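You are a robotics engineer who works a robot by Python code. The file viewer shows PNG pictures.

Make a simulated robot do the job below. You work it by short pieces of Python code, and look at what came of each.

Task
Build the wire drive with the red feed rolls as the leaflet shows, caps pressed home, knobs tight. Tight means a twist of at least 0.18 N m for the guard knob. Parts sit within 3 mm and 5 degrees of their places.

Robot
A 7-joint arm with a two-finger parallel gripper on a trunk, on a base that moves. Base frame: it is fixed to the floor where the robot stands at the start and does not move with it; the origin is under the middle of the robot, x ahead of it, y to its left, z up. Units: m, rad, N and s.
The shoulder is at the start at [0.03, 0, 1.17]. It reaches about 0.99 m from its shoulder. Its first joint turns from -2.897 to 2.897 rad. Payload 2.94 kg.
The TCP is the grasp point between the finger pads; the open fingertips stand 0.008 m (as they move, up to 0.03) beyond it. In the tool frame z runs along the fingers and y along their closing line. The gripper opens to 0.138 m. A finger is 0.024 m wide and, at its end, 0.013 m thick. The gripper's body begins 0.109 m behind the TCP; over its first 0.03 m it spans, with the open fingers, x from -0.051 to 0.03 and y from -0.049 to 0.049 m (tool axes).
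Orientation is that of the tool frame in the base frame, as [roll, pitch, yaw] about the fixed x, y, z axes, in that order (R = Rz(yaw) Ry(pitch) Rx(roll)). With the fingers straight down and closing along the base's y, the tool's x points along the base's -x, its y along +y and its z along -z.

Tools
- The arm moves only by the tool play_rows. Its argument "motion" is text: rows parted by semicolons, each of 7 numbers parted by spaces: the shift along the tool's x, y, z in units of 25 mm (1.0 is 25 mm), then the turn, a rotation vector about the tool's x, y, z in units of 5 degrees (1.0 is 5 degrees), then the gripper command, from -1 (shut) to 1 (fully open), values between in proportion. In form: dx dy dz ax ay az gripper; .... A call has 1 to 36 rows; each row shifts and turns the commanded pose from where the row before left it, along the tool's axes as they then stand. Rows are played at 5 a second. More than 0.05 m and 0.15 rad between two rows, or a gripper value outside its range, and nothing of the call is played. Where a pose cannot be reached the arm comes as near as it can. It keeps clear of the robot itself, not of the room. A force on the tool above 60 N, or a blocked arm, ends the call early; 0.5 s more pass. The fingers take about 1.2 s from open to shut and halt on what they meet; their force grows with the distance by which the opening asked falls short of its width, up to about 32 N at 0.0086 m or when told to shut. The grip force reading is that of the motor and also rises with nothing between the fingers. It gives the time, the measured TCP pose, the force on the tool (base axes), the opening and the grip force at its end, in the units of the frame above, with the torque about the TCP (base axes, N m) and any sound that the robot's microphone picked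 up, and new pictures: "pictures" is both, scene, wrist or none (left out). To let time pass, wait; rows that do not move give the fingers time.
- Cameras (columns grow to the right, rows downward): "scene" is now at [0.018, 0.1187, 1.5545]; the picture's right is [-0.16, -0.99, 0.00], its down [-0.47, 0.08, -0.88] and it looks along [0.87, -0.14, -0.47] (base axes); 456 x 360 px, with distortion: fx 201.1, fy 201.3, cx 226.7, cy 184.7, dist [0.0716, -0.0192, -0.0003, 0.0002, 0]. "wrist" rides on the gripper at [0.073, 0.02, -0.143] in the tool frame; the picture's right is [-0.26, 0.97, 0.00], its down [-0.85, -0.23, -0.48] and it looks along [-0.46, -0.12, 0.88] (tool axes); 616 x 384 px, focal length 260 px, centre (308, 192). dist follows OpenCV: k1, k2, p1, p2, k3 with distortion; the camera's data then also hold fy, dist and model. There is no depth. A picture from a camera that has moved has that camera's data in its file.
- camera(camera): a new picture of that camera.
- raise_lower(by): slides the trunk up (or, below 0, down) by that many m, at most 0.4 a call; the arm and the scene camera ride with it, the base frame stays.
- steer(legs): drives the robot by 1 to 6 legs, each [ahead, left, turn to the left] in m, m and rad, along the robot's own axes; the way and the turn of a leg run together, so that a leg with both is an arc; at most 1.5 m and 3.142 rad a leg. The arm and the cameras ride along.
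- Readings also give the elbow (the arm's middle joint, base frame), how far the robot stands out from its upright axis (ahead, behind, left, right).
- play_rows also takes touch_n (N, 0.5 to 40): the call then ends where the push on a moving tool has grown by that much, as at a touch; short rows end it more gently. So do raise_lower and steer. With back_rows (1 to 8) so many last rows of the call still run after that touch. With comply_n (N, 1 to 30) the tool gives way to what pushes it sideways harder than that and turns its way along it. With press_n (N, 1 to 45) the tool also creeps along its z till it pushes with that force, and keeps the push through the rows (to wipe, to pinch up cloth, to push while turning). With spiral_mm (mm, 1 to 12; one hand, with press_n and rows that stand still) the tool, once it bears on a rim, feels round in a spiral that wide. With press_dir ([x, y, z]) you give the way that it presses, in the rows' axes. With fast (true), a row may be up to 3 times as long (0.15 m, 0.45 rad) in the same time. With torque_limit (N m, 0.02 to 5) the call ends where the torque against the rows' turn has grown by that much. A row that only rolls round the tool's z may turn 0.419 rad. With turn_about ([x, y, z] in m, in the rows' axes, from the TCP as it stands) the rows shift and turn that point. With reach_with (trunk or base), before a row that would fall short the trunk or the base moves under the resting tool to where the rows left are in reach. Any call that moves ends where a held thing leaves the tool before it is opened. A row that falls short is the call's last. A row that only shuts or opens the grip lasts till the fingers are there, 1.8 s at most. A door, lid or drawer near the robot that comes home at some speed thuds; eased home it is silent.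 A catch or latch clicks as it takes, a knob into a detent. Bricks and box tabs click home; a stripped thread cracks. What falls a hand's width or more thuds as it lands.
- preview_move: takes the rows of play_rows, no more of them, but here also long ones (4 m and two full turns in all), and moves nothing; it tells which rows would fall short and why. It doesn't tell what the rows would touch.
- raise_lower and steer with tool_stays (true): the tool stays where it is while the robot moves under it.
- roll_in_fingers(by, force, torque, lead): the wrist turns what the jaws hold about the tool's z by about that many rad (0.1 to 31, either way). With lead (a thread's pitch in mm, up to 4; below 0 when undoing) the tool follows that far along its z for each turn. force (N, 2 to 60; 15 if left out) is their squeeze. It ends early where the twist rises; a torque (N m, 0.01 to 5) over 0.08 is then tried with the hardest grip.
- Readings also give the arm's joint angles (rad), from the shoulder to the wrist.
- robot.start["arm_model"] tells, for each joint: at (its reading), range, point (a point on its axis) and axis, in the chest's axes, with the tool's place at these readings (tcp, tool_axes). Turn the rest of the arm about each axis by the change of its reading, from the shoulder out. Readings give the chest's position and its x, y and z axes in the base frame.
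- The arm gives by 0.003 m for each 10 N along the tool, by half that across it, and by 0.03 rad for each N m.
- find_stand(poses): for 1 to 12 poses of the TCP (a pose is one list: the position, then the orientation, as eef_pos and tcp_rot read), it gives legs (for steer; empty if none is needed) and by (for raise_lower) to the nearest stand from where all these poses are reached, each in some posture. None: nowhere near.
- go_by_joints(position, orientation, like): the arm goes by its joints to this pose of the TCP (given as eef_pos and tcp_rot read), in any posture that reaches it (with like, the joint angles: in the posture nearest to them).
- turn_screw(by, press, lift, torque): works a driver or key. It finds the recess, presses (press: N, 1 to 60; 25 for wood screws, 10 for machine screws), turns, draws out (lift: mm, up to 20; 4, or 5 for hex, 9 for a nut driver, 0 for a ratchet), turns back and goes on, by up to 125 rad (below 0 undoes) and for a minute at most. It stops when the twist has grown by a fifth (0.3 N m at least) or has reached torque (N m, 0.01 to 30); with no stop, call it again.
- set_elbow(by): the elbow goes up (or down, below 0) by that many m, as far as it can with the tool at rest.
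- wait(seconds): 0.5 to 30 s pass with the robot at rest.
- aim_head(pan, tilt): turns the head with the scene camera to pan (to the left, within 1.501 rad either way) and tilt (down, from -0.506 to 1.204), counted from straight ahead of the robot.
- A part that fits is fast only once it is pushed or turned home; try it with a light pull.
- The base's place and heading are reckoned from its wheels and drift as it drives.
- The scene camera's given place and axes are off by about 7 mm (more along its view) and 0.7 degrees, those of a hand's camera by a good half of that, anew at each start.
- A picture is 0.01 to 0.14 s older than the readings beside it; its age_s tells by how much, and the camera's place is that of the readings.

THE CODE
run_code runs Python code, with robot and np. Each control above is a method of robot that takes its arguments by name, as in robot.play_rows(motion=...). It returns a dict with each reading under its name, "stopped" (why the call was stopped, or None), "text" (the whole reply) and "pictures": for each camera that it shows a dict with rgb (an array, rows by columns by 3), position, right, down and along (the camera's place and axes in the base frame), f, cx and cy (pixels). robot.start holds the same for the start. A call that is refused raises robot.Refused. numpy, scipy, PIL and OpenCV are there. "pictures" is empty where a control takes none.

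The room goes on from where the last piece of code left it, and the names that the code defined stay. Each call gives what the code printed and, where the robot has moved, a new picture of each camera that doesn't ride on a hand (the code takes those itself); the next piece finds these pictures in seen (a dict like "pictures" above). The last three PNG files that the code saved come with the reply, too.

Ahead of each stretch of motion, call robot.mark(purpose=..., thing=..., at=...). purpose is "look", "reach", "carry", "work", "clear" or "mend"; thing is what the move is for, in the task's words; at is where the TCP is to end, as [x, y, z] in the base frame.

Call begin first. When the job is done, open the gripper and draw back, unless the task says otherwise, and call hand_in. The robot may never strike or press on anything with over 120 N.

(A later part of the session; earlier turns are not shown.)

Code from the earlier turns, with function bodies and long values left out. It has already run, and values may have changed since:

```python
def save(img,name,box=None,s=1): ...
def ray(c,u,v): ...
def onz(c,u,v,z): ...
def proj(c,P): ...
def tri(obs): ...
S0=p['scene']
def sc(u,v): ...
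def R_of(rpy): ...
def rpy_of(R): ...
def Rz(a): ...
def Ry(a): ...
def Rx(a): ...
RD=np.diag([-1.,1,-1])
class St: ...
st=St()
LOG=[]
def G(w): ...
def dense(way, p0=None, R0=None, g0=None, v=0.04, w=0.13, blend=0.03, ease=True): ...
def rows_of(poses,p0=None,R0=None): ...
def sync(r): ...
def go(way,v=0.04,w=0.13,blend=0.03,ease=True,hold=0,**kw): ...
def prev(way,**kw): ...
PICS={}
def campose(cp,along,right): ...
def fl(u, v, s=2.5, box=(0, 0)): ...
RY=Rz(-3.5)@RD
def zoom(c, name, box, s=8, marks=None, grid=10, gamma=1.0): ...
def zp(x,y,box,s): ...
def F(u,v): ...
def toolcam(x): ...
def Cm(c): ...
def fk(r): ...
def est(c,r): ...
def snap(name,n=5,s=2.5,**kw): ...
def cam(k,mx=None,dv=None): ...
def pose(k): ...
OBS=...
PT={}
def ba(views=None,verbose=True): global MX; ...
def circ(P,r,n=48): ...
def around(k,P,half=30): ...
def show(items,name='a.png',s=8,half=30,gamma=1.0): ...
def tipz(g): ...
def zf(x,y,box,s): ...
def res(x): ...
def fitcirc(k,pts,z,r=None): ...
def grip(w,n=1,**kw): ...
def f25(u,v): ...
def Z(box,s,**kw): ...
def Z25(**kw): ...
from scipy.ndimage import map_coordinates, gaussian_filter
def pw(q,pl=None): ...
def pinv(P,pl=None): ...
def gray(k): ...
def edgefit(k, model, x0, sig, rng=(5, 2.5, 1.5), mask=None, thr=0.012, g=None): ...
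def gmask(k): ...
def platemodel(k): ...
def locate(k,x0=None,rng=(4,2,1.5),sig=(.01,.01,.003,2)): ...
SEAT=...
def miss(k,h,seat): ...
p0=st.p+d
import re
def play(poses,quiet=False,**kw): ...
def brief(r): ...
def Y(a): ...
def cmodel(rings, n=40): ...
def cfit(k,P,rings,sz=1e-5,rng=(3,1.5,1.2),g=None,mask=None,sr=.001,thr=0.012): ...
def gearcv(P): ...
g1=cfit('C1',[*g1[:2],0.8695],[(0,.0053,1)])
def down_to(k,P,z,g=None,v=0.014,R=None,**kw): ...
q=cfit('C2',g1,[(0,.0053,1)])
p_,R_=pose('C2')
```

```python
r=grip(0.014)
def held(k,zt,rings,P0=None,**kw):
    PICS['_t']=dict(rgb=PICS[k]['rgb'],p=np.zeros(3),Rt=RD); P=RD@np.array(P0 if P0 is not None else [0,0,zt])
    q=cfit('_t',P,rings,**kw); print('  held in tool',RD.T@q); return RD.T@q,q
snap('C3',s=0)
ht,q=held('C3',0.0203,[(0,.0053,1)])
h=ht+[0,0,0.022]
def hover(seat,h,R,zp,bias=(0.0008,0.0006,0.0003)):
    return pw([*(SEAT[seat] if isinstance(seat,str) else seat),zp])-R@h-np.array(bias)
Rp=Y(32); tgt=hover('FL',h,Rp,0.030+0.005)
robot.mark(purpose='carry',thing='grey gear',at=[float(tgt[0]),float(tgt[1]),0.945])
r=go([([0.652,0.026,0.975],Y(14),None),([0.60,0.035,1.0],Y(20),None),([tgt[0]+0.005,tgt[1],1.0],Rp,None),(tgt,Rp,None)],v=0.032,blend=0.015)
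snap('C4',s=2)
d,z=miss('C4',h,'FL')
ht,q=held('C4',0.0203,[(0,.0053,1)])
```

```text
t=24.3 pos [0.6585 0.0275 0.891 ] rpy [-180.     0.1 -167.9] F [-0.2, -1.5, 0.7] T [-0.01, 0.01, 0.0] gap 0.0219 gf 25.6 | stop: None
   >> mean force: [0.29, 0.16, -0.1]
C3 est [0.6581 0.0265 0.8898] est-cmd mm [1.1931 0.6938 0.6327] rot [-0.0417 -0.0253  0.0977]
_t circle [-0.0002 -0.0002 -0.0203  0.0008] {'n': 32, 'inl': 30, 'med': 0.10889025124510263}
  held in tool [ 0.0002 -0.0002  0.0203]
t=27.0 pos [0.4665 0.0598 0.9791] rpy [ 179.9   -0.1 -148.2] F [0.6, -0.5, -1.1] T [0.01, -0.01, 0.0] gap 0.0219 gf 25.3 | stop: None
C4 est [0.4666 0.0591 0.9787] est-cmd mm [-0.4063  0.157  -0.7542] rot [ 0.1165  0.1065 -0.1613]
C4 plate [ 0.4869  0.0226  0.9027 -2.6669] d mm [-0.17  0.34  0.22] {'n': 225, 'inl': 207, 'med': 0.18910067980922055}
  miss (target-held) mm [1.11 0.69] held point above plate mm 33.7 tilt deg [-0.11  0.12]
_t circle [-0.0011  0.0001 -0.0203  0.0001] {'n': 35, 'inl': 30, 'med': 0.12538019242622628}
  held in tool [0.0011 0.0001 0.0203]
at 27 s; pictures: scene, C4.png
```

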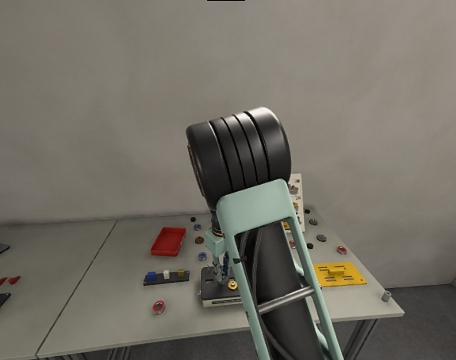

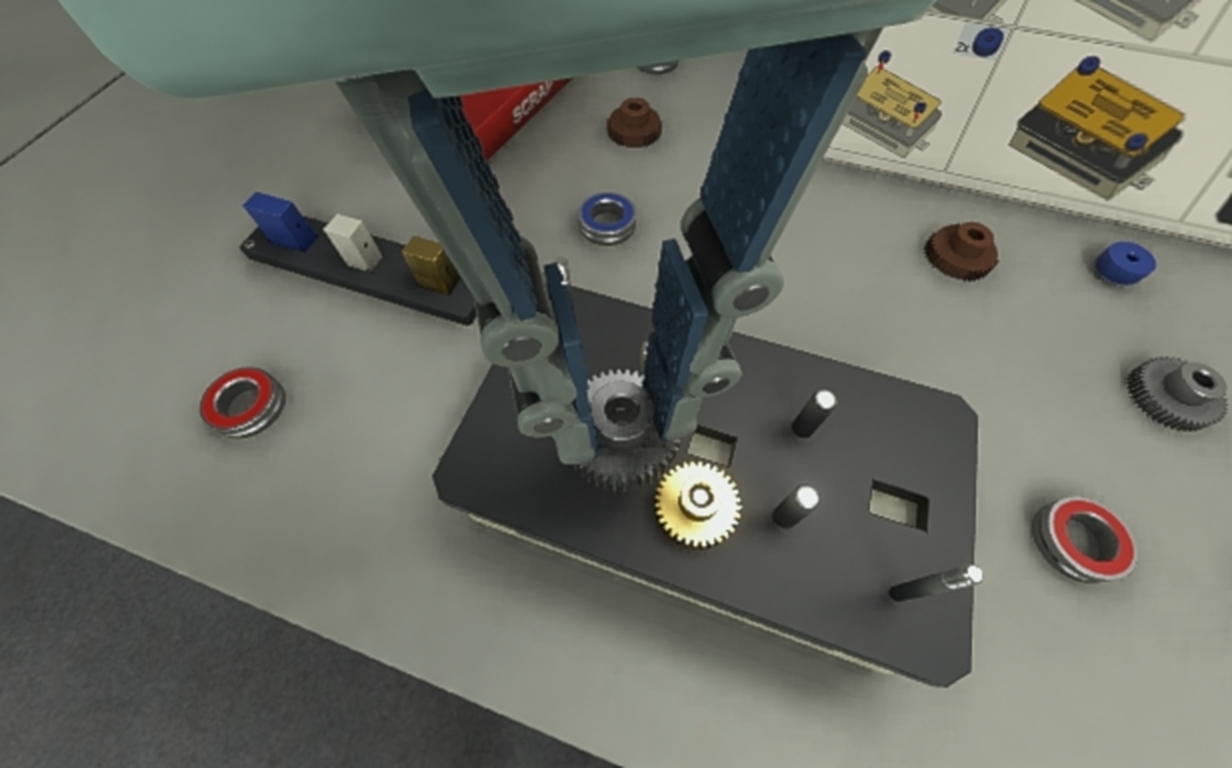

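```python
def teeth(k,C,r_,Ns,arcs=((0,360),),verbose=True):
    a=np.concatenate([np.arange(a0,a1,0.5) for a0,a1 in arcs]); g=gray(k)
    def samp(rr):
        uv=proj(cam(k),np.array(C)+rr*np.stack([np.cos(np.radians(a)),np.sin(np.radians(a)),0*a],1)); return map_coordinates(g,[uv[:,1],uv[:,0]],order=3)
    from scipy.ndimage import uniform_filter1d
    v=samp(r_); v=v-uniform_filter1d(v,int(720/np.mean(Ns)),mode='nearest')
    out={N:np.mean(v*np.exp(1j*N*np.radians(a))) for N in Ns}
    if verbose: print({N:(round(abs(z)*1000,1),round(np.degrees(np.angle(z))/N,2)) for N,z in out.items()})
    return out
pl=PICS['C4']['pl']; Cp=pw([*SEAT['SP'],0.009],pl)
teeth('C4',Cp,0.0160,range(29,37))
p_,R_=pose('C4'); Cg=p_+R_@np.array([0.0007,-0.0001,0.0323])
teeth('C4',Cg,0.021,range(38,47),arcs=((0,70),(180,255)))
for arc in ((0,70),(180,255)): teeth('C4',Cg,0.021,[42],arcs=(arc,))
for arc in ((0,90),(90,180),(180,270),(270,360)): teeth('C4',Cp,0.016,[32],arcs=(arc,))
zoom('C4','a.png',(275,175,385,285),10,marks=[proj(cam('C4'),x) for x in(circ(Cp,.016),circ(Cg,.021))],gamma=.8)
```

```text
{29: (np.float64(3.0), np.float64(3.69)), 30: (np.float64(4.4), np.float64(-0.02)), 31: (np.float64(23.5), np.float64(5.36)), 32: (np.float64(79.4), np.float64(-1.92)), 33: (np.float64(7.2), np.float64(5.39)), 34: (np.float64(1.7), np.float64(4.77)), 35: (np.float64(0.6), np.float64(-0.48)), 36: (np.float64(4.0), np.float64(-0.17))}
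{38: (np.float64(13.1), np.float64(-1.67)), 39: (np.float64(10.5), np.float64(4.17)), 40: (np.float64(27.4), np.float64(0.25)), 41: (np.float64(10.8), np.float64(-1.69)), 42: (np.float64(30.8), np.float64(1.93)), 43: (np.float64(17.9), np.float64(0.99)), 44: (np.float64(21.4), np.float64(3.4)), 45: (np.float64(20.4), np.float64(2.83)), 46: (np.float64(8.0), np.float64(-3.18))}
{42: (np.float64(35.0), np.float64(1.37))}
{42: (np.float64(32.7), np.float64(2.51))}
{32: (np.float64(72.9), np.float64(-2.45))}
{32: (np.float64(98.7), np.float64(-1.84))}
{32: (np.float64(84.2), np.float64(-1.38))}
{32: (np.float64(63.8), np.float64(-2.18))}
at 27 s; pictures: a.png
```

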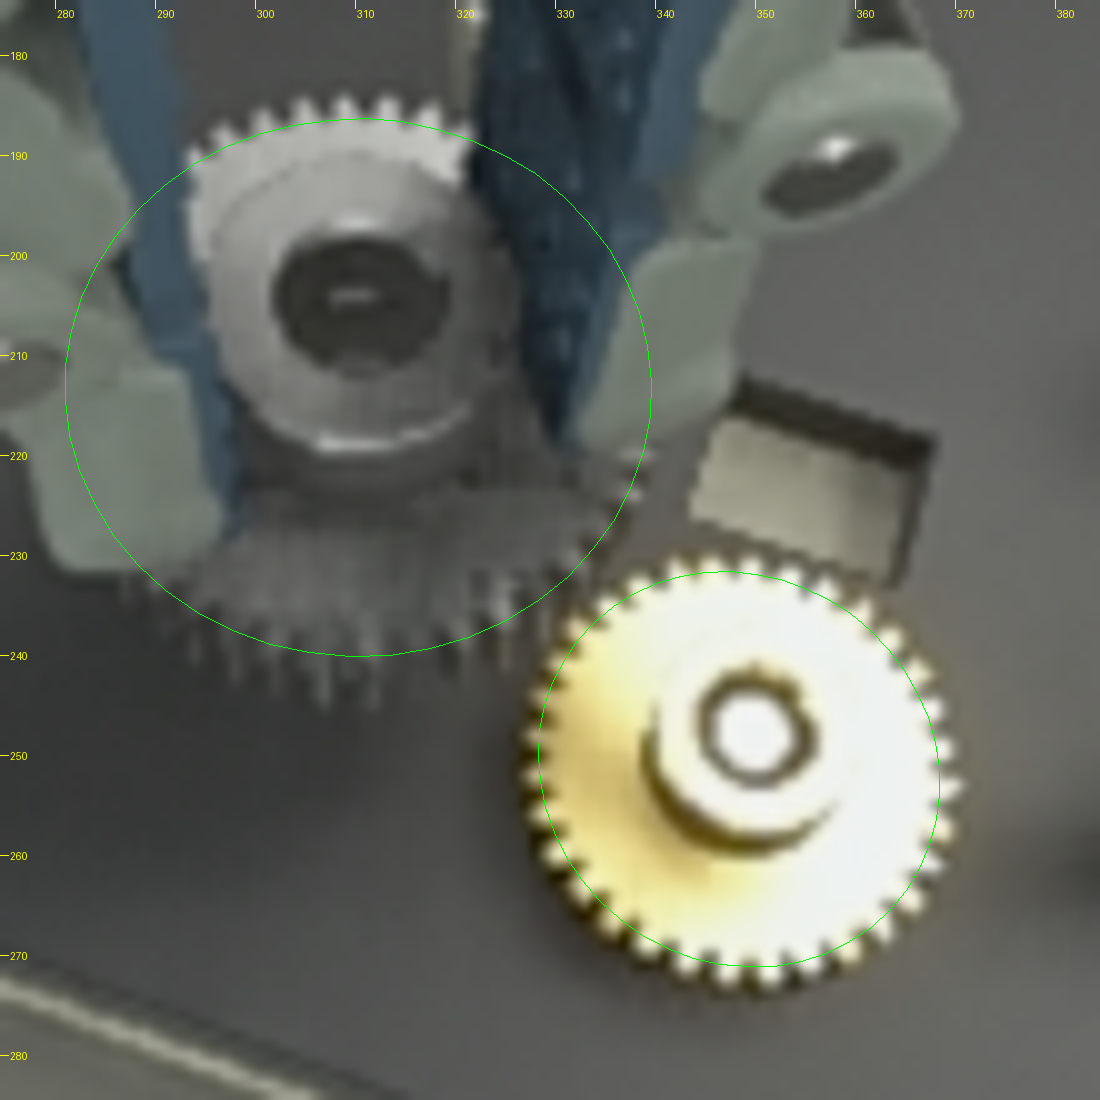

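```python
def meshturn(phA,NA,dirAB,phB,NB=42):
    u=((phA-dirAB)/(360/NA))%1; v=((phB-dirAB-180)/(360/NB))%1
    return ((0.5-u-v+0.5)%1-0.5)*360/NB
dth=meshturn(-1.92,32,73.6,1.93);print(dth)
h=np.array([0.0007,-0.0001,0.0423]); d,z=miss('C4',h,'FL')
def insert(d,z,R=None,extra=0.003,touch=5,first=0.002):
    p0=st.p+d
    return go([(p0-[0,0,first],R,None),(p0-[0,0,z+extra],R,None)],v=0.004,w=0.06,blend=0,ease=False,touch_n=touch)
Rp=Y(32+dth)
r=insert(d,z,Rp); st.R=Rp
snap('C5',s=0); d,z=miss('C5',h,'FL')
zoom('C5','a.png',(255,165,405,285),8,gamma=.8)
```

```text
-3.648095238095248
C4 plate [ 0.4869  0.0226  0.9027 -2.6669] d mm [-0.17  0.34  0.22] {'n': 225, 'inl': 207, 'med': 0.18910067980922055}
  miss (target-held) mm [1.63 0.88] held point above plate mm 33.7 tilt deg [-0.11  0.12]
t=29.7 pos [0.4696 0.0602 0.9441] rpy [ 179.8   -0.2 -151.7] F [-1.4, 0.4, -0.4] T [-0.03, 0.06, 0.02] gap 0.0219 gf 25.9 | stop: stopped in row 10: the force on the tool changed by as much as was asked; the commanded pose now lies on the row's line, as far along as the tool got
C5 est [0.4693 0.0602 0.9438] est-cmd mm [ 0.6384  0.4132 -0.0427] rot [ 0.1222  0.2644 -0.0421]
C5 plate [ 0.4878  0.0227  0.9025 -2.743 ] d mm [ 0.73  0.39 -0.  ] {'n': 204, 'inl': 200, 'med': 0.11772368947411432}
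  miss (target-held) mm [ 0.05 -0.22] held point above plate mm -1.0 tilt deg [-0.26  0.12]
at 30 s; pictures: scene, a.png
```

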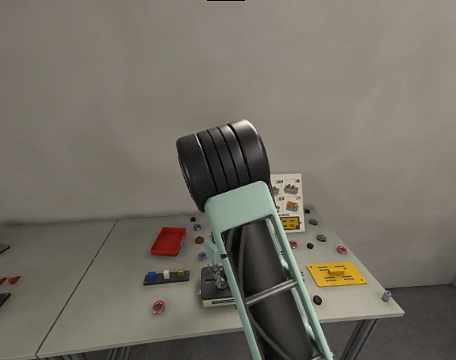

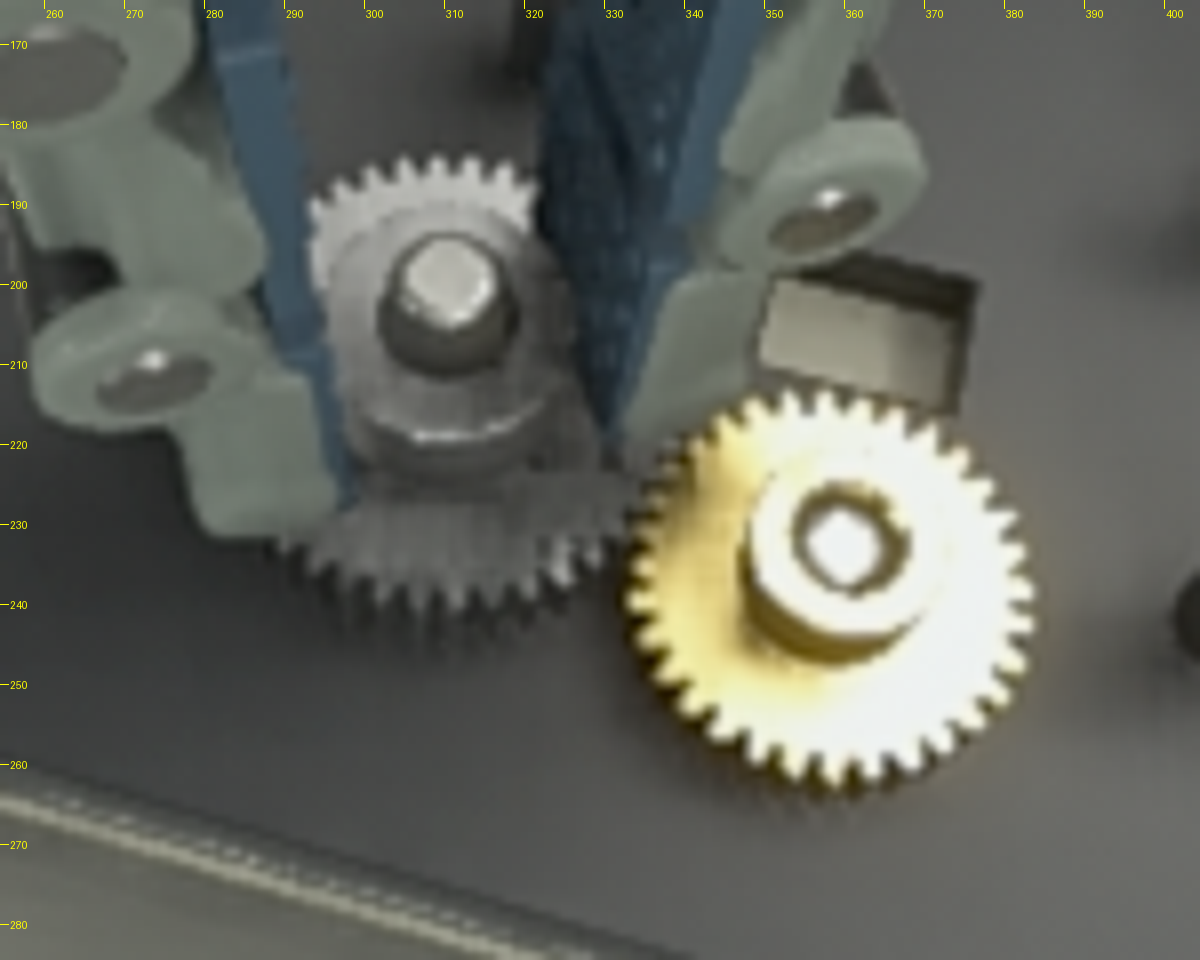

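```python
def L(v): return [round(float(x),4) for x in v]
robot.mark(purpose='clear',thing='grey gear',at=L(st.p+[0,0,.055]))
r=grip(0.030)
g2=PT['gear2']
robot.mark(purpose='reach',thing='grey gear',at=L([g2[0],g2[1],0.889]))
r=go([(st.p+[0,0,0.055],None,None),([0.59,-0.18,0.99],Y(-15),G(0.036)),([g2[0]-.0008,g2[1]-.0005,0.925],Y(-20),G(0.036))],v=0.038,blend=0.02)
snap('D1',s=2)
g2=cfit('D1',[*g2[:2],0.8695],[(0,.0053,1)])
show([('D1',g2,gearcv(g2))],s=10,half=36)
```

```text
t=30.3 pos [0.47   0.0609 0.9441] rpy [ 179.8   -0.2 -151.7] F [-0.1, 0.5, -1.5] T [0.02, -0.03, 0.0] gap 0.0304 gf 0.0 | stop: None
   >> mean force: [-0.33, 0.25, -0.17]
t=33.3 pos [ 0.6155 -0.2278  0.9264] rpy [179.9  -0.1 159.9] F [-0.8, -0.1, 0.1] T [-0.01, -0.04, 0.02] gap 0.0365 gf 0.2 | stop: None
D1 est [ 0.616  -0.2282  0.9257] est-cmd mm [1.0087 0.0534 0.6853] rot [ 0.2366  0.0067 -0.1012]
D1 circle [ 0.6155 -0.2273  0.8695 -0.0002] {'n': 36, 'inl': 29, 'med': 0.18743823823779887}
at 33 s; pictures: scene, D1.png, a.png
```

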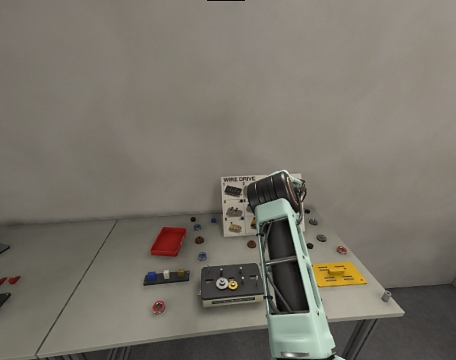

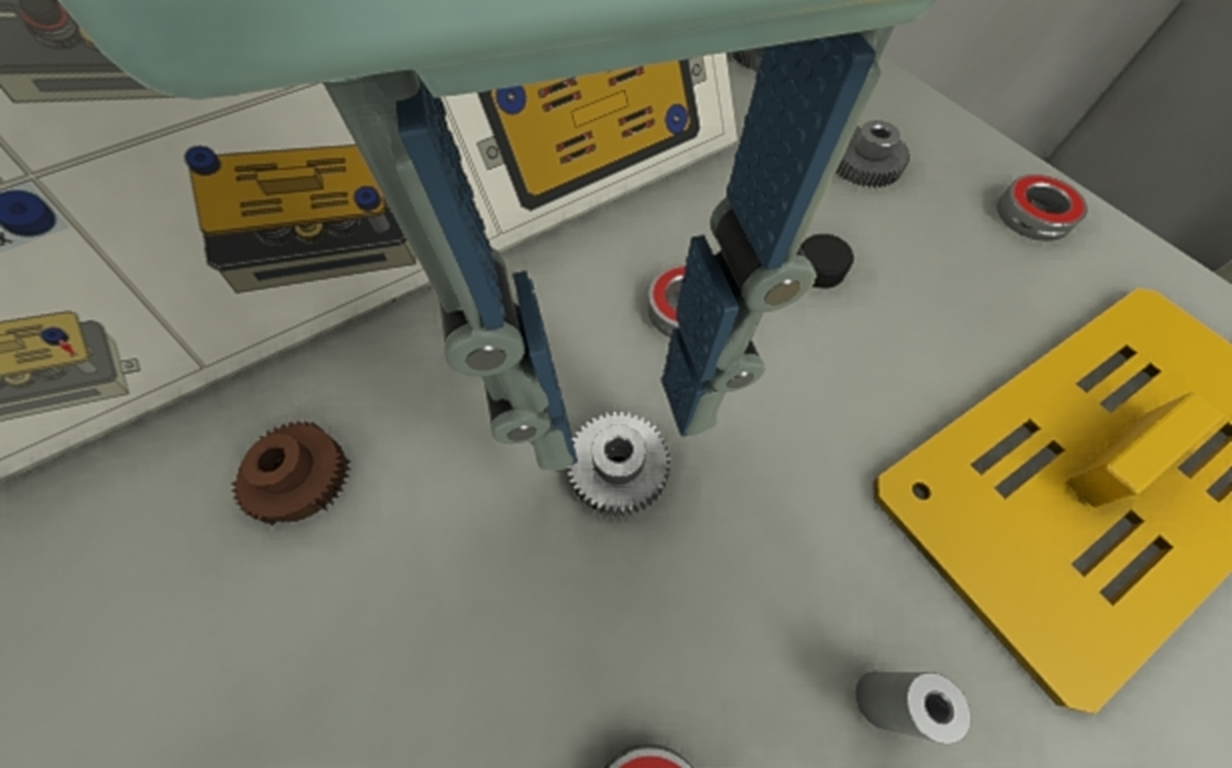

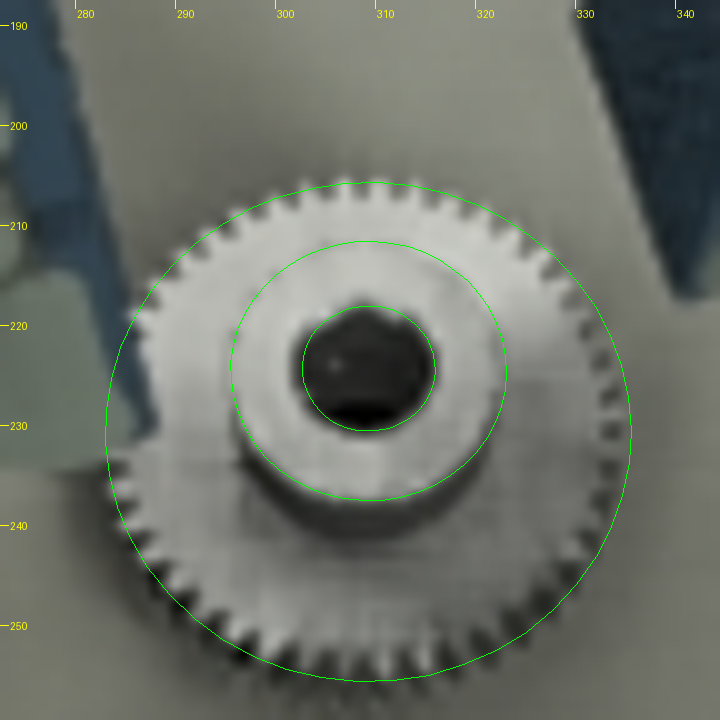

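```python
def check_in(k,P,rings,tol=0.003,**kw):
    q=cfit(k,P,rings,**kw); p_,R_=pose(k); t=R_.T@(q-p_); print('  in tool',t)
    return t
_cfit=cfit
def cfit(k,P,rings,sz=1e-5,rng=(3,1.5,1.2),g=None,mask=None,sr=.001,thr=0.012):
    x,i=edgefit(k,cmodel(rings),np.array([*P,0.]),np.array([.004,.004,sz,sr]),rng=rng,g=g,mask=mask,thr=thr)
    st.fit=i; print(k,'circle',x,{a:b for a,b in i.items() if a!='pts'}); return x[:3]
r=down_to('D1',g2,0.8893)
snap('D2',s=0); t=check_in('D2',g2,[(0,.0053,1)])
assert st.fit['inl']>=22 and np.abs(t[:2]).max()<0.003
r=grip(0.014); assert abs(r['finger_gap']-0.022)<0.002
snap('D3',s=0); ht,q=held('D3',t[2],[(0,.0053,1)])
h=ht+[0,0,0.0215]
Rp=Y(-38); tgt=hover('FR',h,Rp,0.030+0.005,bias=(0,0.0005,-0.0003))
robot.mark(purpose='carry',thing='grey gear',at=L([tgt[0],tgt[1],0.945]))
r=go([([0.612,-0.222,0.97],Y(-22),None),([0.56,-0.12,1.005],Y(-30),None),([tgt[0]+0.005,tgt[1]-.002,1.005],Rp,None),(tgt,Rp,None)],v=0.035,blend=0.015)
snap('D4',s=2.5)
ht2,q=held('D4',t[2],[(0,.0053,1)])
d,z=miss('D4',h,'FR')
```

```text
t=34.6 pos [ 0.6144 -0.2268  0.8891] rpy [179.9  -0.1 159.9] F [0.7, -0.7, -0.3] T [0.01, 0.0, 0.0] gap 0.0365 gf 0.0 | stop: None
D2 est [ 0.6149 -0.2275  0.8892] est-cmd mm [ 0.405  -0.1398  0.5625] rot [ 0.1838 -0.0402 -0.0303]
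D2 circle [ 0.6154 -0.227   0.8695 -0.0001] {'n': 32, 'inl': 27, 'med': 0.15131180659454305}
  in tool [-0.0003  0.0005  0.0197]
t=35.6 pos [ 0.6143 -0.2267  0.889 ] rpy [180.   -0.1 159.9] F [0.0, -0.3, 0.1] T [-0.02, 0.03, -0.01] gap 0.022 gf 28.1 | stop: None
   >> mean force: [-0.21, 0.08, -0.18]
D3 est [ 0.6149 -0.2275  0.8891] est-cmd mm [ 0.4248 -0.147   0.4679] rot [ 0.1161 -0.0339 -0.0682]
_t circle [ 0.001  -0.     -0.0197  0.0005] {'n': 33, 'inl': 32, 'med': 0.0794477834424221}
  held in tool [-0.001  -0.      0.0197]
t=38.5 pos [ 0.4632 -0.0103  0.98  ] rpy [-179.6   -0.2  142.2] F [0.8, -0.5, -1.4] T [0.0, -0.02, 0.01] gap 0.022 gf 27.9 | stop: None
D4 est [ 0.463  -0.0112  0.98  ] est-cmd mm [-0.699   1.3602  0.9987] rot [-0.0742  0.3479  0.1485]
_t circle [ 0.001  -0.0001 -0.0197  0.0002] {'n': 40, 'inl': 38, 'med': 0.09658144168975652}
  held in tool [-0.001  -0.0001  0.0197]
D4 plate [ 0.4873  0.0225  0.903  -2.6701] d mm [0.18 0.22 0.5 ] {'n': 199, 'inl': 197, 'med': 0.11325092600164063}
  miss (target-held) mm [ 1.13 -0.59] held point above plate mm 35.8 tilt deg [-0.35 -0.07]
at 38 s; pictures: scene, D4.png
```

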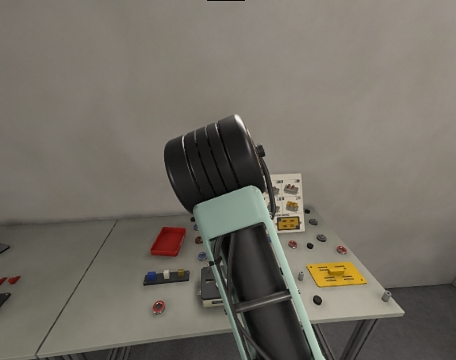

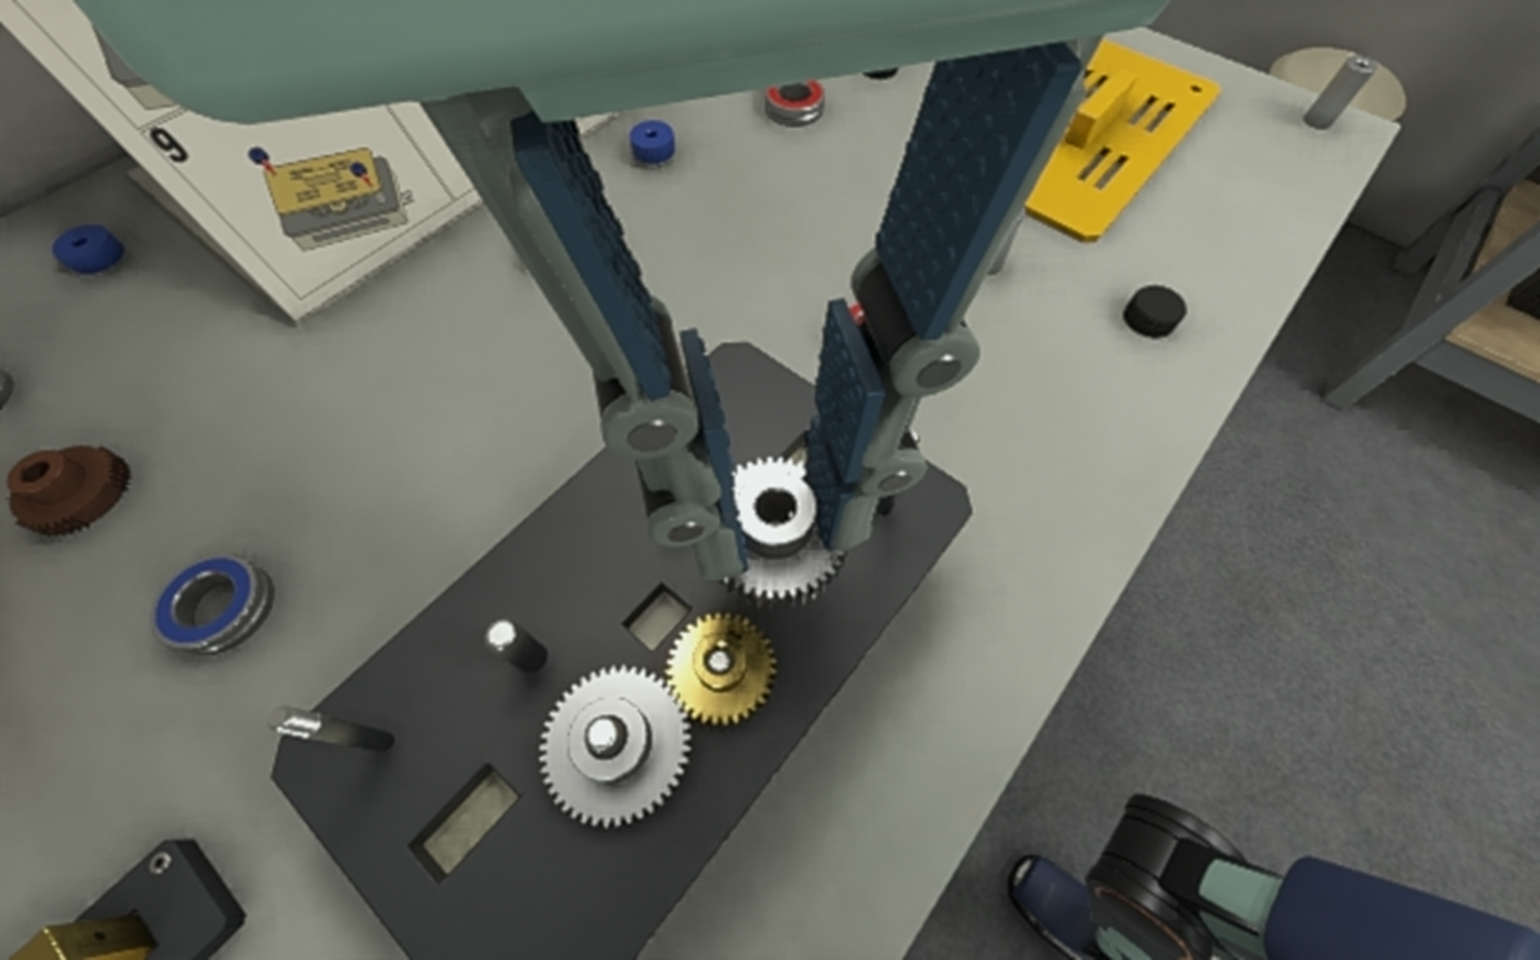

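```python
def phase(k,C,r_,N,arcs=((0,360),)):
    zs=[teeth(k,C,r_,[N],arcs=(a,),verbose=False)[N] for a in arcs]
    print('   ',[(round(abs(z)*1000),round(float(np.degrees(np.angle(z))/N),2)) for z in zs])
    return float(np.degrees(np.angle(sum(z/abs(z) for z in zs)))/N)
def heldphase(k,h):
    p_,R_=pose(k); yaw=np.degrees(np.arctan2(-R_[1,0],-R_[0,0])); Cg=p_+R_@np.array([h[0],h[1],h[2]-0.0095])
    return phase(k,Cg,0.021,42,arcs=((yaw-32,yaw+12),(yaw+150,yaw+215)))
pl=PICS['D4']['pl']
phP=phase('D4',pw([*SEAT['SP'],0.009],pl),.016,32,arcs=((0,180),(180,360)))
phFL=phase('D4',pw([*SEAT['FL'],0.009],pl),.021,42,arcs=((0,180),(180,360)))
print('check FL mesh',meshturn(phP,32,76.26+pl[3],phFL))
phG=heldphase('D4',h); dth=meshturn(phP,32,-76.26+pl[3],phG); print(phP,phG,dth)
Rp=Y(-38+dth)
r=insert(d,z,Rp); st.R=Rp
snap('D5',s=2); d,z=miss('D5',h,'FR')
zoom('D5','a.png',(215,165,385,305),7,gamma=.8)
```

```text
[(81, -1.09), (53, -2.26)]
    [(82, -2.79), (76, -1.15)]
check FL mesh 0.049757964984884495
    [(66, 2.7), (106, 3.32)]
-1.6761852320339996 3.0065325614231035 0.6318221657652856
t=40.4 pos [ 0.4637 -0.0107  0.962 ] rpy [-180.    -0.2  142.6] F [-3.2, 1.4, -1.0] T [0.03, 0.07, 0.03] gap 0.022 gf 28.3 | stop: stopped in row 7: the force on the tool changed by as much as was asked; the commanded pose now lies on the row's line, as far along as the tool got
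D5 est [ 0.4645 -0.0118  0.9605] est-cmd mm [-0.2697  1.3368 -0.4564] rot [0.0801 0.1831 0.0163]
D5 plate [ 0.4877  0.0224  0.9028 -2.663 ] d mm [0.57 0.12 0.28] {'n': 205, 'inl': 202, 'med': 0.11878645546860483}
  miss (target-held) mm [-0.16 -0.19] held point above plate mm 16.5 tilt deg [-0.18  0.08]
at 40 s; pictures: scene, D5.png, a.png
```

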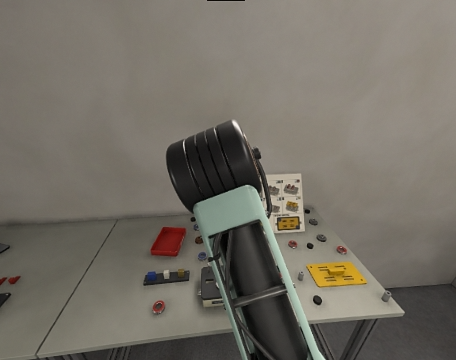

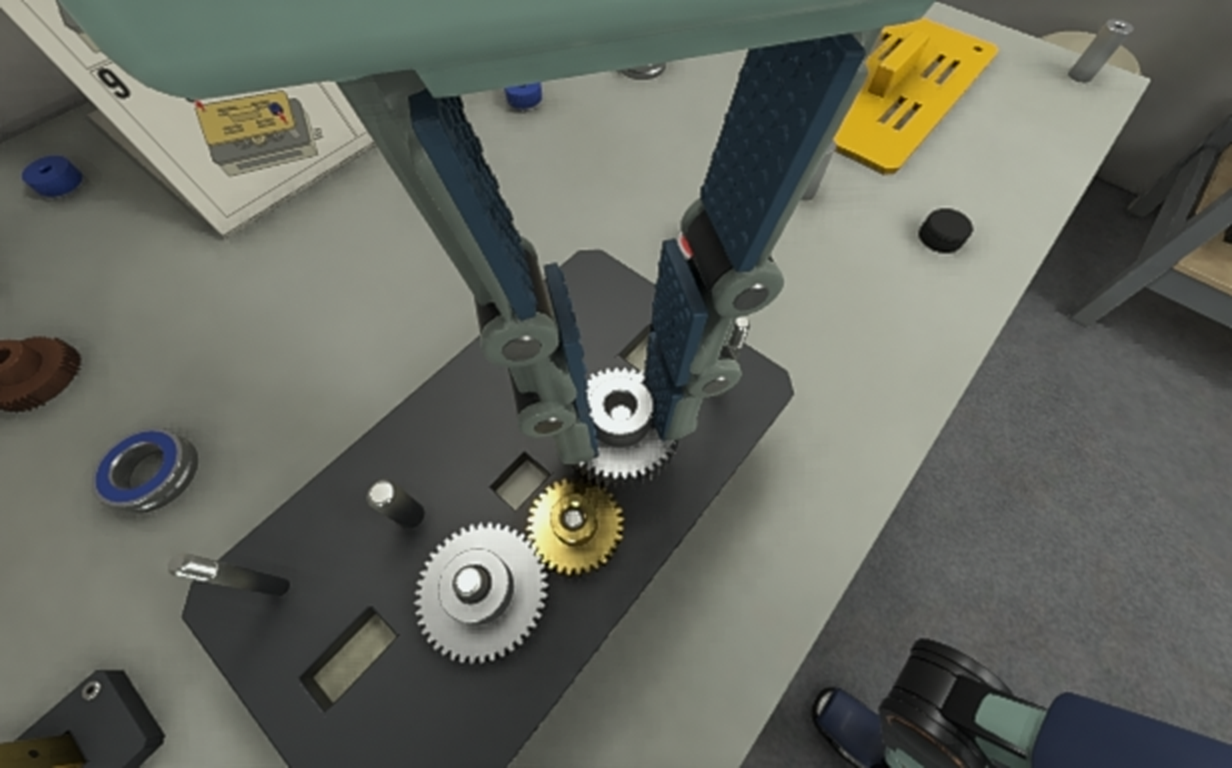

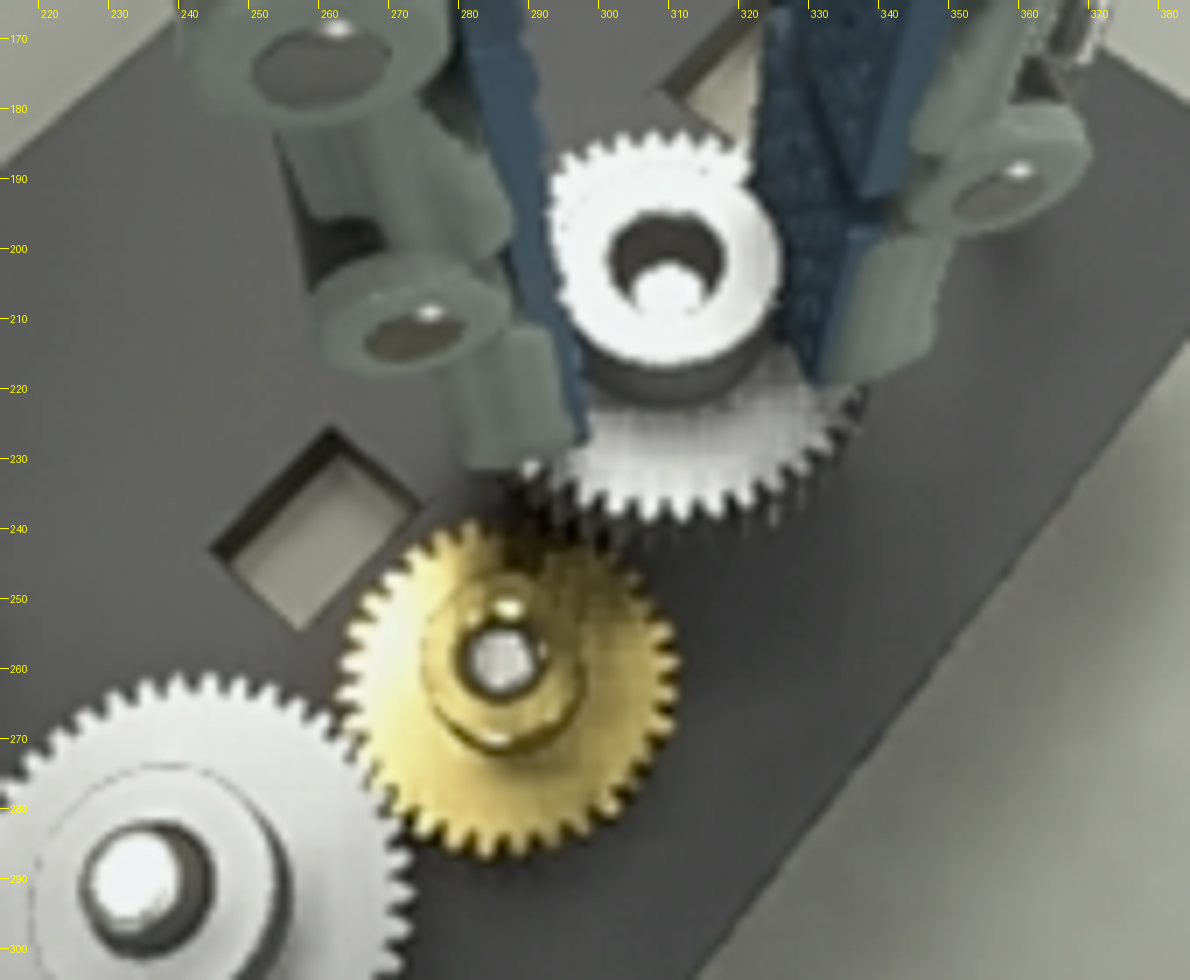

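```python
r=insert(np.array([-0.0005,0.0002,0]),z,None,touch=6)
snap('D6',s=0); d,z=miss('D6',h,'FR')
zoom('D6','a.png',(215,165,385,305),6,gamma=.8)
for a,b in [((1138,797),(924,641)),((1025,862),(823,692)),((1305,860),(1068,694))]:
    print(tri([(cam('D4'),*F(*f25(*a))),(cam('D5'),*F(b[0]/2-.25,b[1]/2-.25))]))
```

```text
t=42.1 pos [ 0.4651 -0.0124  0.9451] rpy [180.   -0.2 142.6] F [-3.8, 2.2, 1.2] T [0.09, 0.14, 0.03] gap 0.022 gf 28.2 | stop: stopped in row 5: the force on the tool changed by as much as was asked; the commanded pose now lies on the row's line, as far along as the tool got
D6 est [ 0.4645 -0.0126  0.9443] est-cmd mm [ 0.2396  0.3022 -0.076 ] rot [0.1133 0.1726 0.0321]
D6 plate [ 0.4877  0.0216  0.9026 -2.6753] d mm [ 0.64 -0.66  0.11] {'n': 211, 'inl': 201, 'med': 0.16743678198033204}
  miss (target-held) mm [-0.12 -0.15] held point above plate mm 0.5 tilt deg [-0.17  0.11]
(array([ 0.1878, -0.1547,  0.5226]), [4.772609788134911e-05, 4.772609788149665e-05])
(array([-0.8142, -0.6963, -3.0325]), [0.0024296939525294096, 0.0024296939525289643])
(array([ 0.142 , -0.1391,  0.6529]), [0.0005016944928128531, 0.0005016944928128473])
at 42 s; pictures: scene, a.png
```

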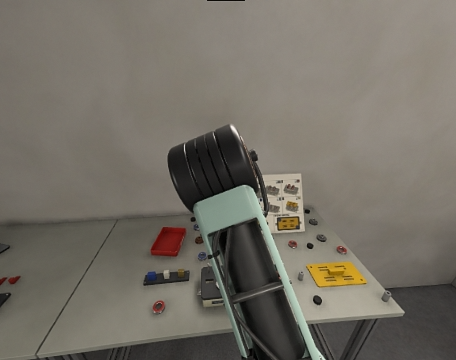

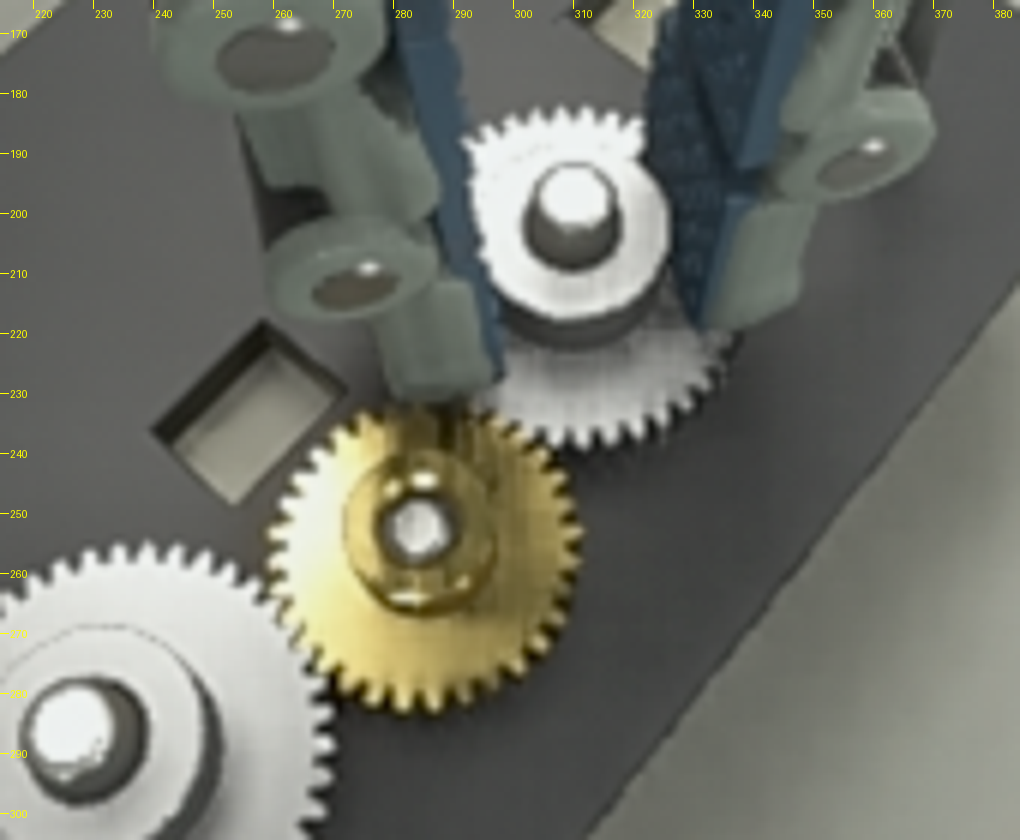

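```python
robot.mark(purpose='clear',thing='grey gear',at=L(st.p+[0,0,.06]))
r=grip(0.030)
r=go([(st.p+[0,0,0.06],None,None),([0.52,-0.20,1.02],Y(-45),G(0.036))],v=0.038,blend=0.02)
snap('E0',s=2)
robot.mark(purpose='look',thing='room between the robot and the table',at=L(st.p))
r=robot.aim_head(pan=0.0,tilt=1.15); st.r=r
S1=r['pictures']['scene']; print({k:v for k,v in S1.items() if k!='rgb'})
save(S1['rgb'],'a.png',None,3)
```

```text
t=43.1 pos [ 0.4653 -0.0125  0.9452] rpy [180.   -0.2 142.6] F [-0.6, 0.6, 0.1] T [-0.01, -0.01, 0.02] gap 0.0302 gf 0.1 | stop: None
   >> mean force: [-0.35, 0.48, -0.1]
t=45.3 pos [ 0.5206 -0.1984  1.0215] rpy [180.   -0.2 134.9] F [-0.4, -0.3, -0.9] T [0.03, 0.02, -0.01] gap 0.035 gf 0.0 | stop: None
E0 est [ 0.5214 -0.1988  1.0216] est-cmd mm [1.4439 1.209  1.5935] rot [0.1989 0.0177 0.0397]
{'position': array([-0.0167,  0.1349,  1.4991]), 'right': array([-0.0008, -1.    ,  0.    ]), 'down': array([-0.913 ,  0.0007, -0.408 ]), 'along': array([ 0.408 , -0.0003, -0.913 ]), 'f': 201.1, 'cx': 226.7, 'cy': 184.7, 'fy': 201.3, 'dist': array([ 0.0716, -0.0192, -0.0003,  0.0002,  0.    ]), 'model': 'radial', 'age_s': 0.036}
at 47 s; pictures: scene, E0.png, a.png
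```

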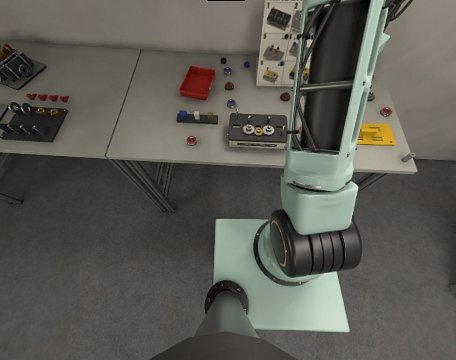

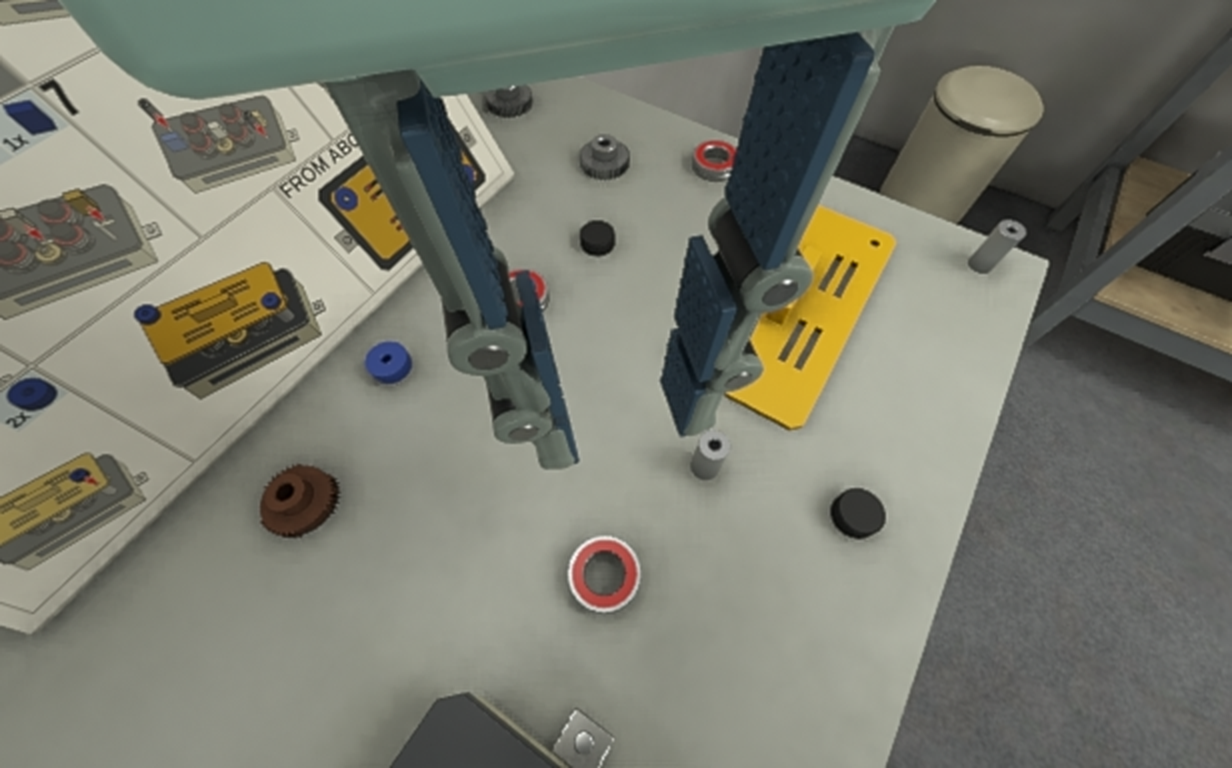

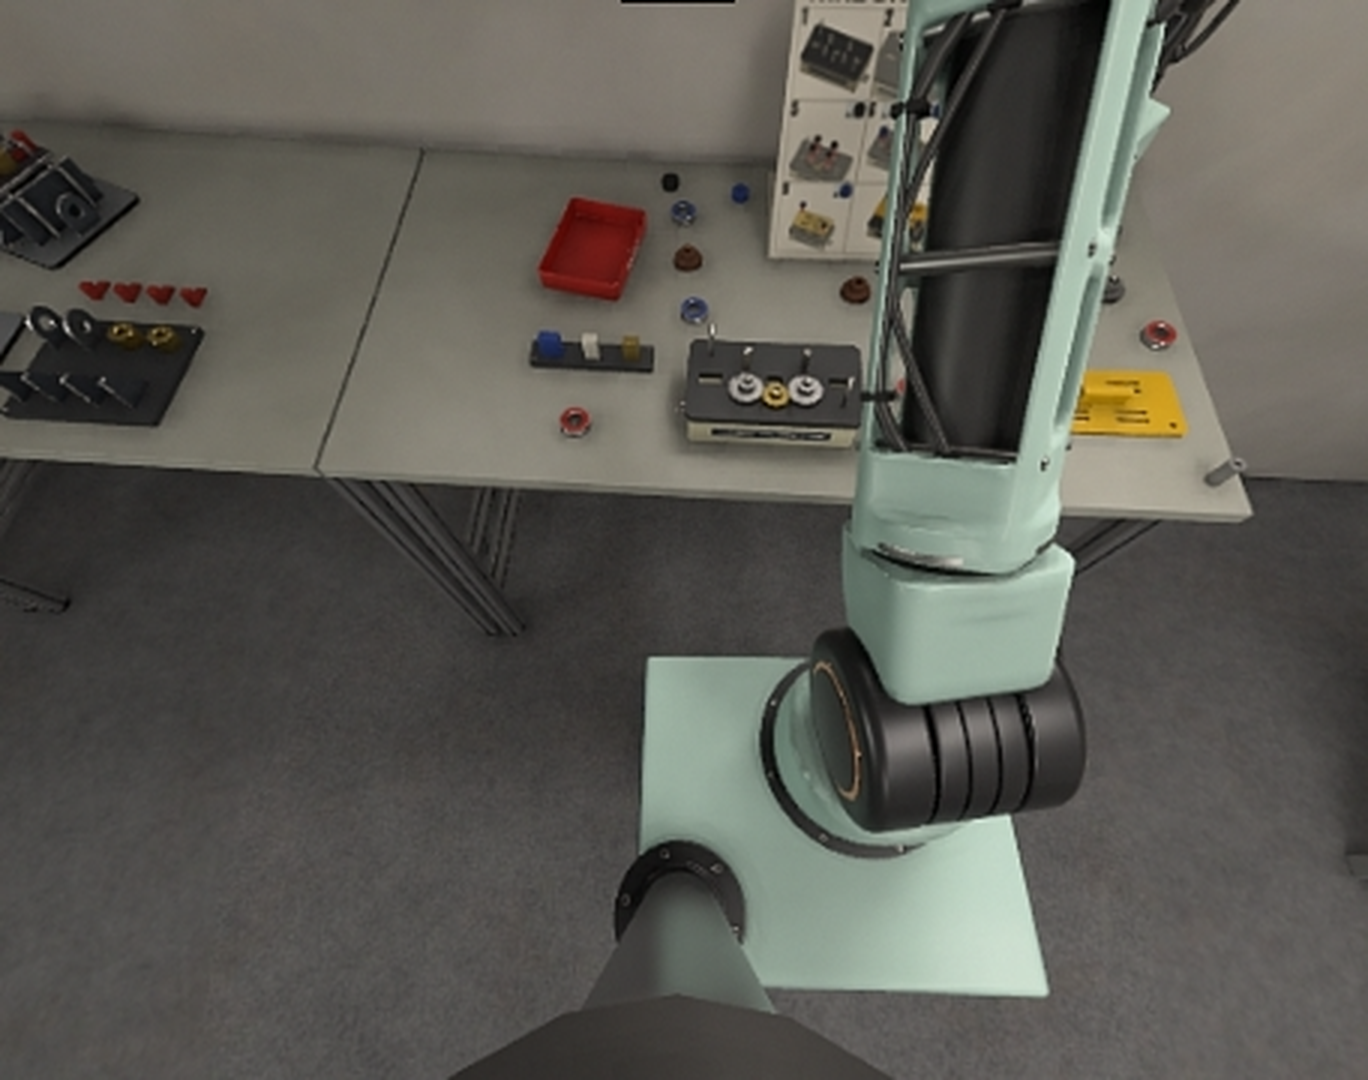

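```python
print('deck',onz(S1,649/3,657/3,1.03),onz(S1,1047/3,994/3,1.03),onz(S1,649/3,657/3,0.82))
for q in [(320,468),(840,497),(1248,514)]: print('edge',onz(S1,q[0]/3,q[1]/3,0.846))
print('leg',onz(S1,505/3,632/3,0.0))
for n,k,q,z in [('edge','B2',(620,955),.847),('edge','B2',(1535,648),.847),('edge','D4',(1398,127),.847),('red4','B2',(197,843),.86),('sp2','D4',(1361,64),.886),('gear4','B1',(1112,62),.8695),('gear3','B1',(1175,162),.8695),('knob2','D4',(80,242),.864)]: print(n,onz(cam(k),*F(*f25(*q)),z))
print('cap4',onz(cam('L1'),0,0,0.86)*0,onz(S0,*sc(886,255),0.86),'gear4 via S0',onz(S0,*sc(919,300),0.8695),'cap3 via S0',onz(S0,*sc(316,294),0.86))
print('gear4',tri([(cam('B1'),*F(*OBS['B1']['gear4'])),(cam('B2'),*F(*OBS['B2']['gear4'])),(cam('L1'),*F(*f25(1415,790)))]))
print('cap3',tri([(cam('B1'),*F(*OBS['B1']['cap3'])),(cam('B2'),*F(*OBS['B2']['cap3'])),(cam('L1'),*F(*f25(128,686)))]))
def fs(ps): print(robot.find_stand(poses=[[*map(float,p),*map(float,rpy_of(Y(a)))] for p,a in ps])['text'])
plate=[([0.467,0.058,0.945],30),([0.505,-0.014,1.0],0)]
fs(plate+[([0.686,-0.46,0.889],-20),([0.81,-0.485,0.889],-20)])
fs(plate+[([0.686,-0.46,0.889],-20),([0.90,-0.505,0.88],-20)])
fs(plate+[([0.926,0.161,0.88],0)])
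for x in (0.70,0.72,0.73,0.74,0.75,0.76):
    print(x,end=' '); prev([([x,0,0.885],Y(0),None)],v=.3,w=.5)
```

```text
deck [0.104  0.1594 1.03  ] [-0.1063 -0.0928  1.03  ] [0.1581 0.1703 0.82  ]
edge [0.3919 0.5797 0.846 ]
edge [ 0.3519 -0.0622  0.846 ]
edge [ 0.3256 -0.5277  0.846 ]
leg [0.4356 0.5823 0.    ]
edge [0.3618 0.1213 0.847 ]
edge [ 0.3404 -0.3326  0.847 ]
edge [ 0.3307 -0.543   0.847 ]
red4 [0.4554 0.277  0.86  ]
sp2 [ 0.377  -0.5123  0.886 ]
gear4 [ 0.8119 -0.4926  0.8695]
gear3 [ 0.69   -0.4661  0.8695]
knob2 [0.892 0.052 0.864]
cap4 [ 0. -0.  0.] [ 0.901 -0.501  0.86 ] gear4 via S0 [ 0.807  -0.4851  0.8695] cap3 via S0 [0.934  0.1572 0.86  ]
gear4 (array([ 0.8068, -0.4878,  0.8727]), [0.00035159599532385546, 0.0011854653388670073, 0.0008896499481431734])
cap3 (array([0.9224, 0.1604, 0.8596]), [0.0008723073997595655, 0.0003328661229489606, 0.0011227599742655518])
legs: [[0.225, -0.15, 0.0]]
by: 0.0
legs: [[0.375, -0.15, 0.0], [0.0, 0.0, 0.262]]
by: -0.3
legs: [[0.375, 0.15, 0.0]]
by: -0.3
0.7 every row is in reach
0.72 every row is in reach
0.73 every row is in reach
0.74 every row is in reach
0.75 would fall short: row 3 (row 3: the arm is stretched; short by 0.01 m and 0.017 rad; no clear posture reaches the last pose from here; it does with the base 0.1 m ahead and 0.0 to the left; it does with the tool turned by [0.0, -0.262, 0.0] rad about the base axes; with reach_with the robot looks for a place from which the rows are in reach)
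0.76 would fall short: row 3 (row 3: the arm is stretched; short by 0.025 m and 0.052 rad; no clear posture reaches the last pose from here; it does with the base 0.1 m ahead and 0.0 to the left; it does with the tool turned by [0.0, -0.262, 0.0] rad about the base axes; with reach_with the robot looks for a place from which the rows are in reach)
at 47 s; pictures: scene
```

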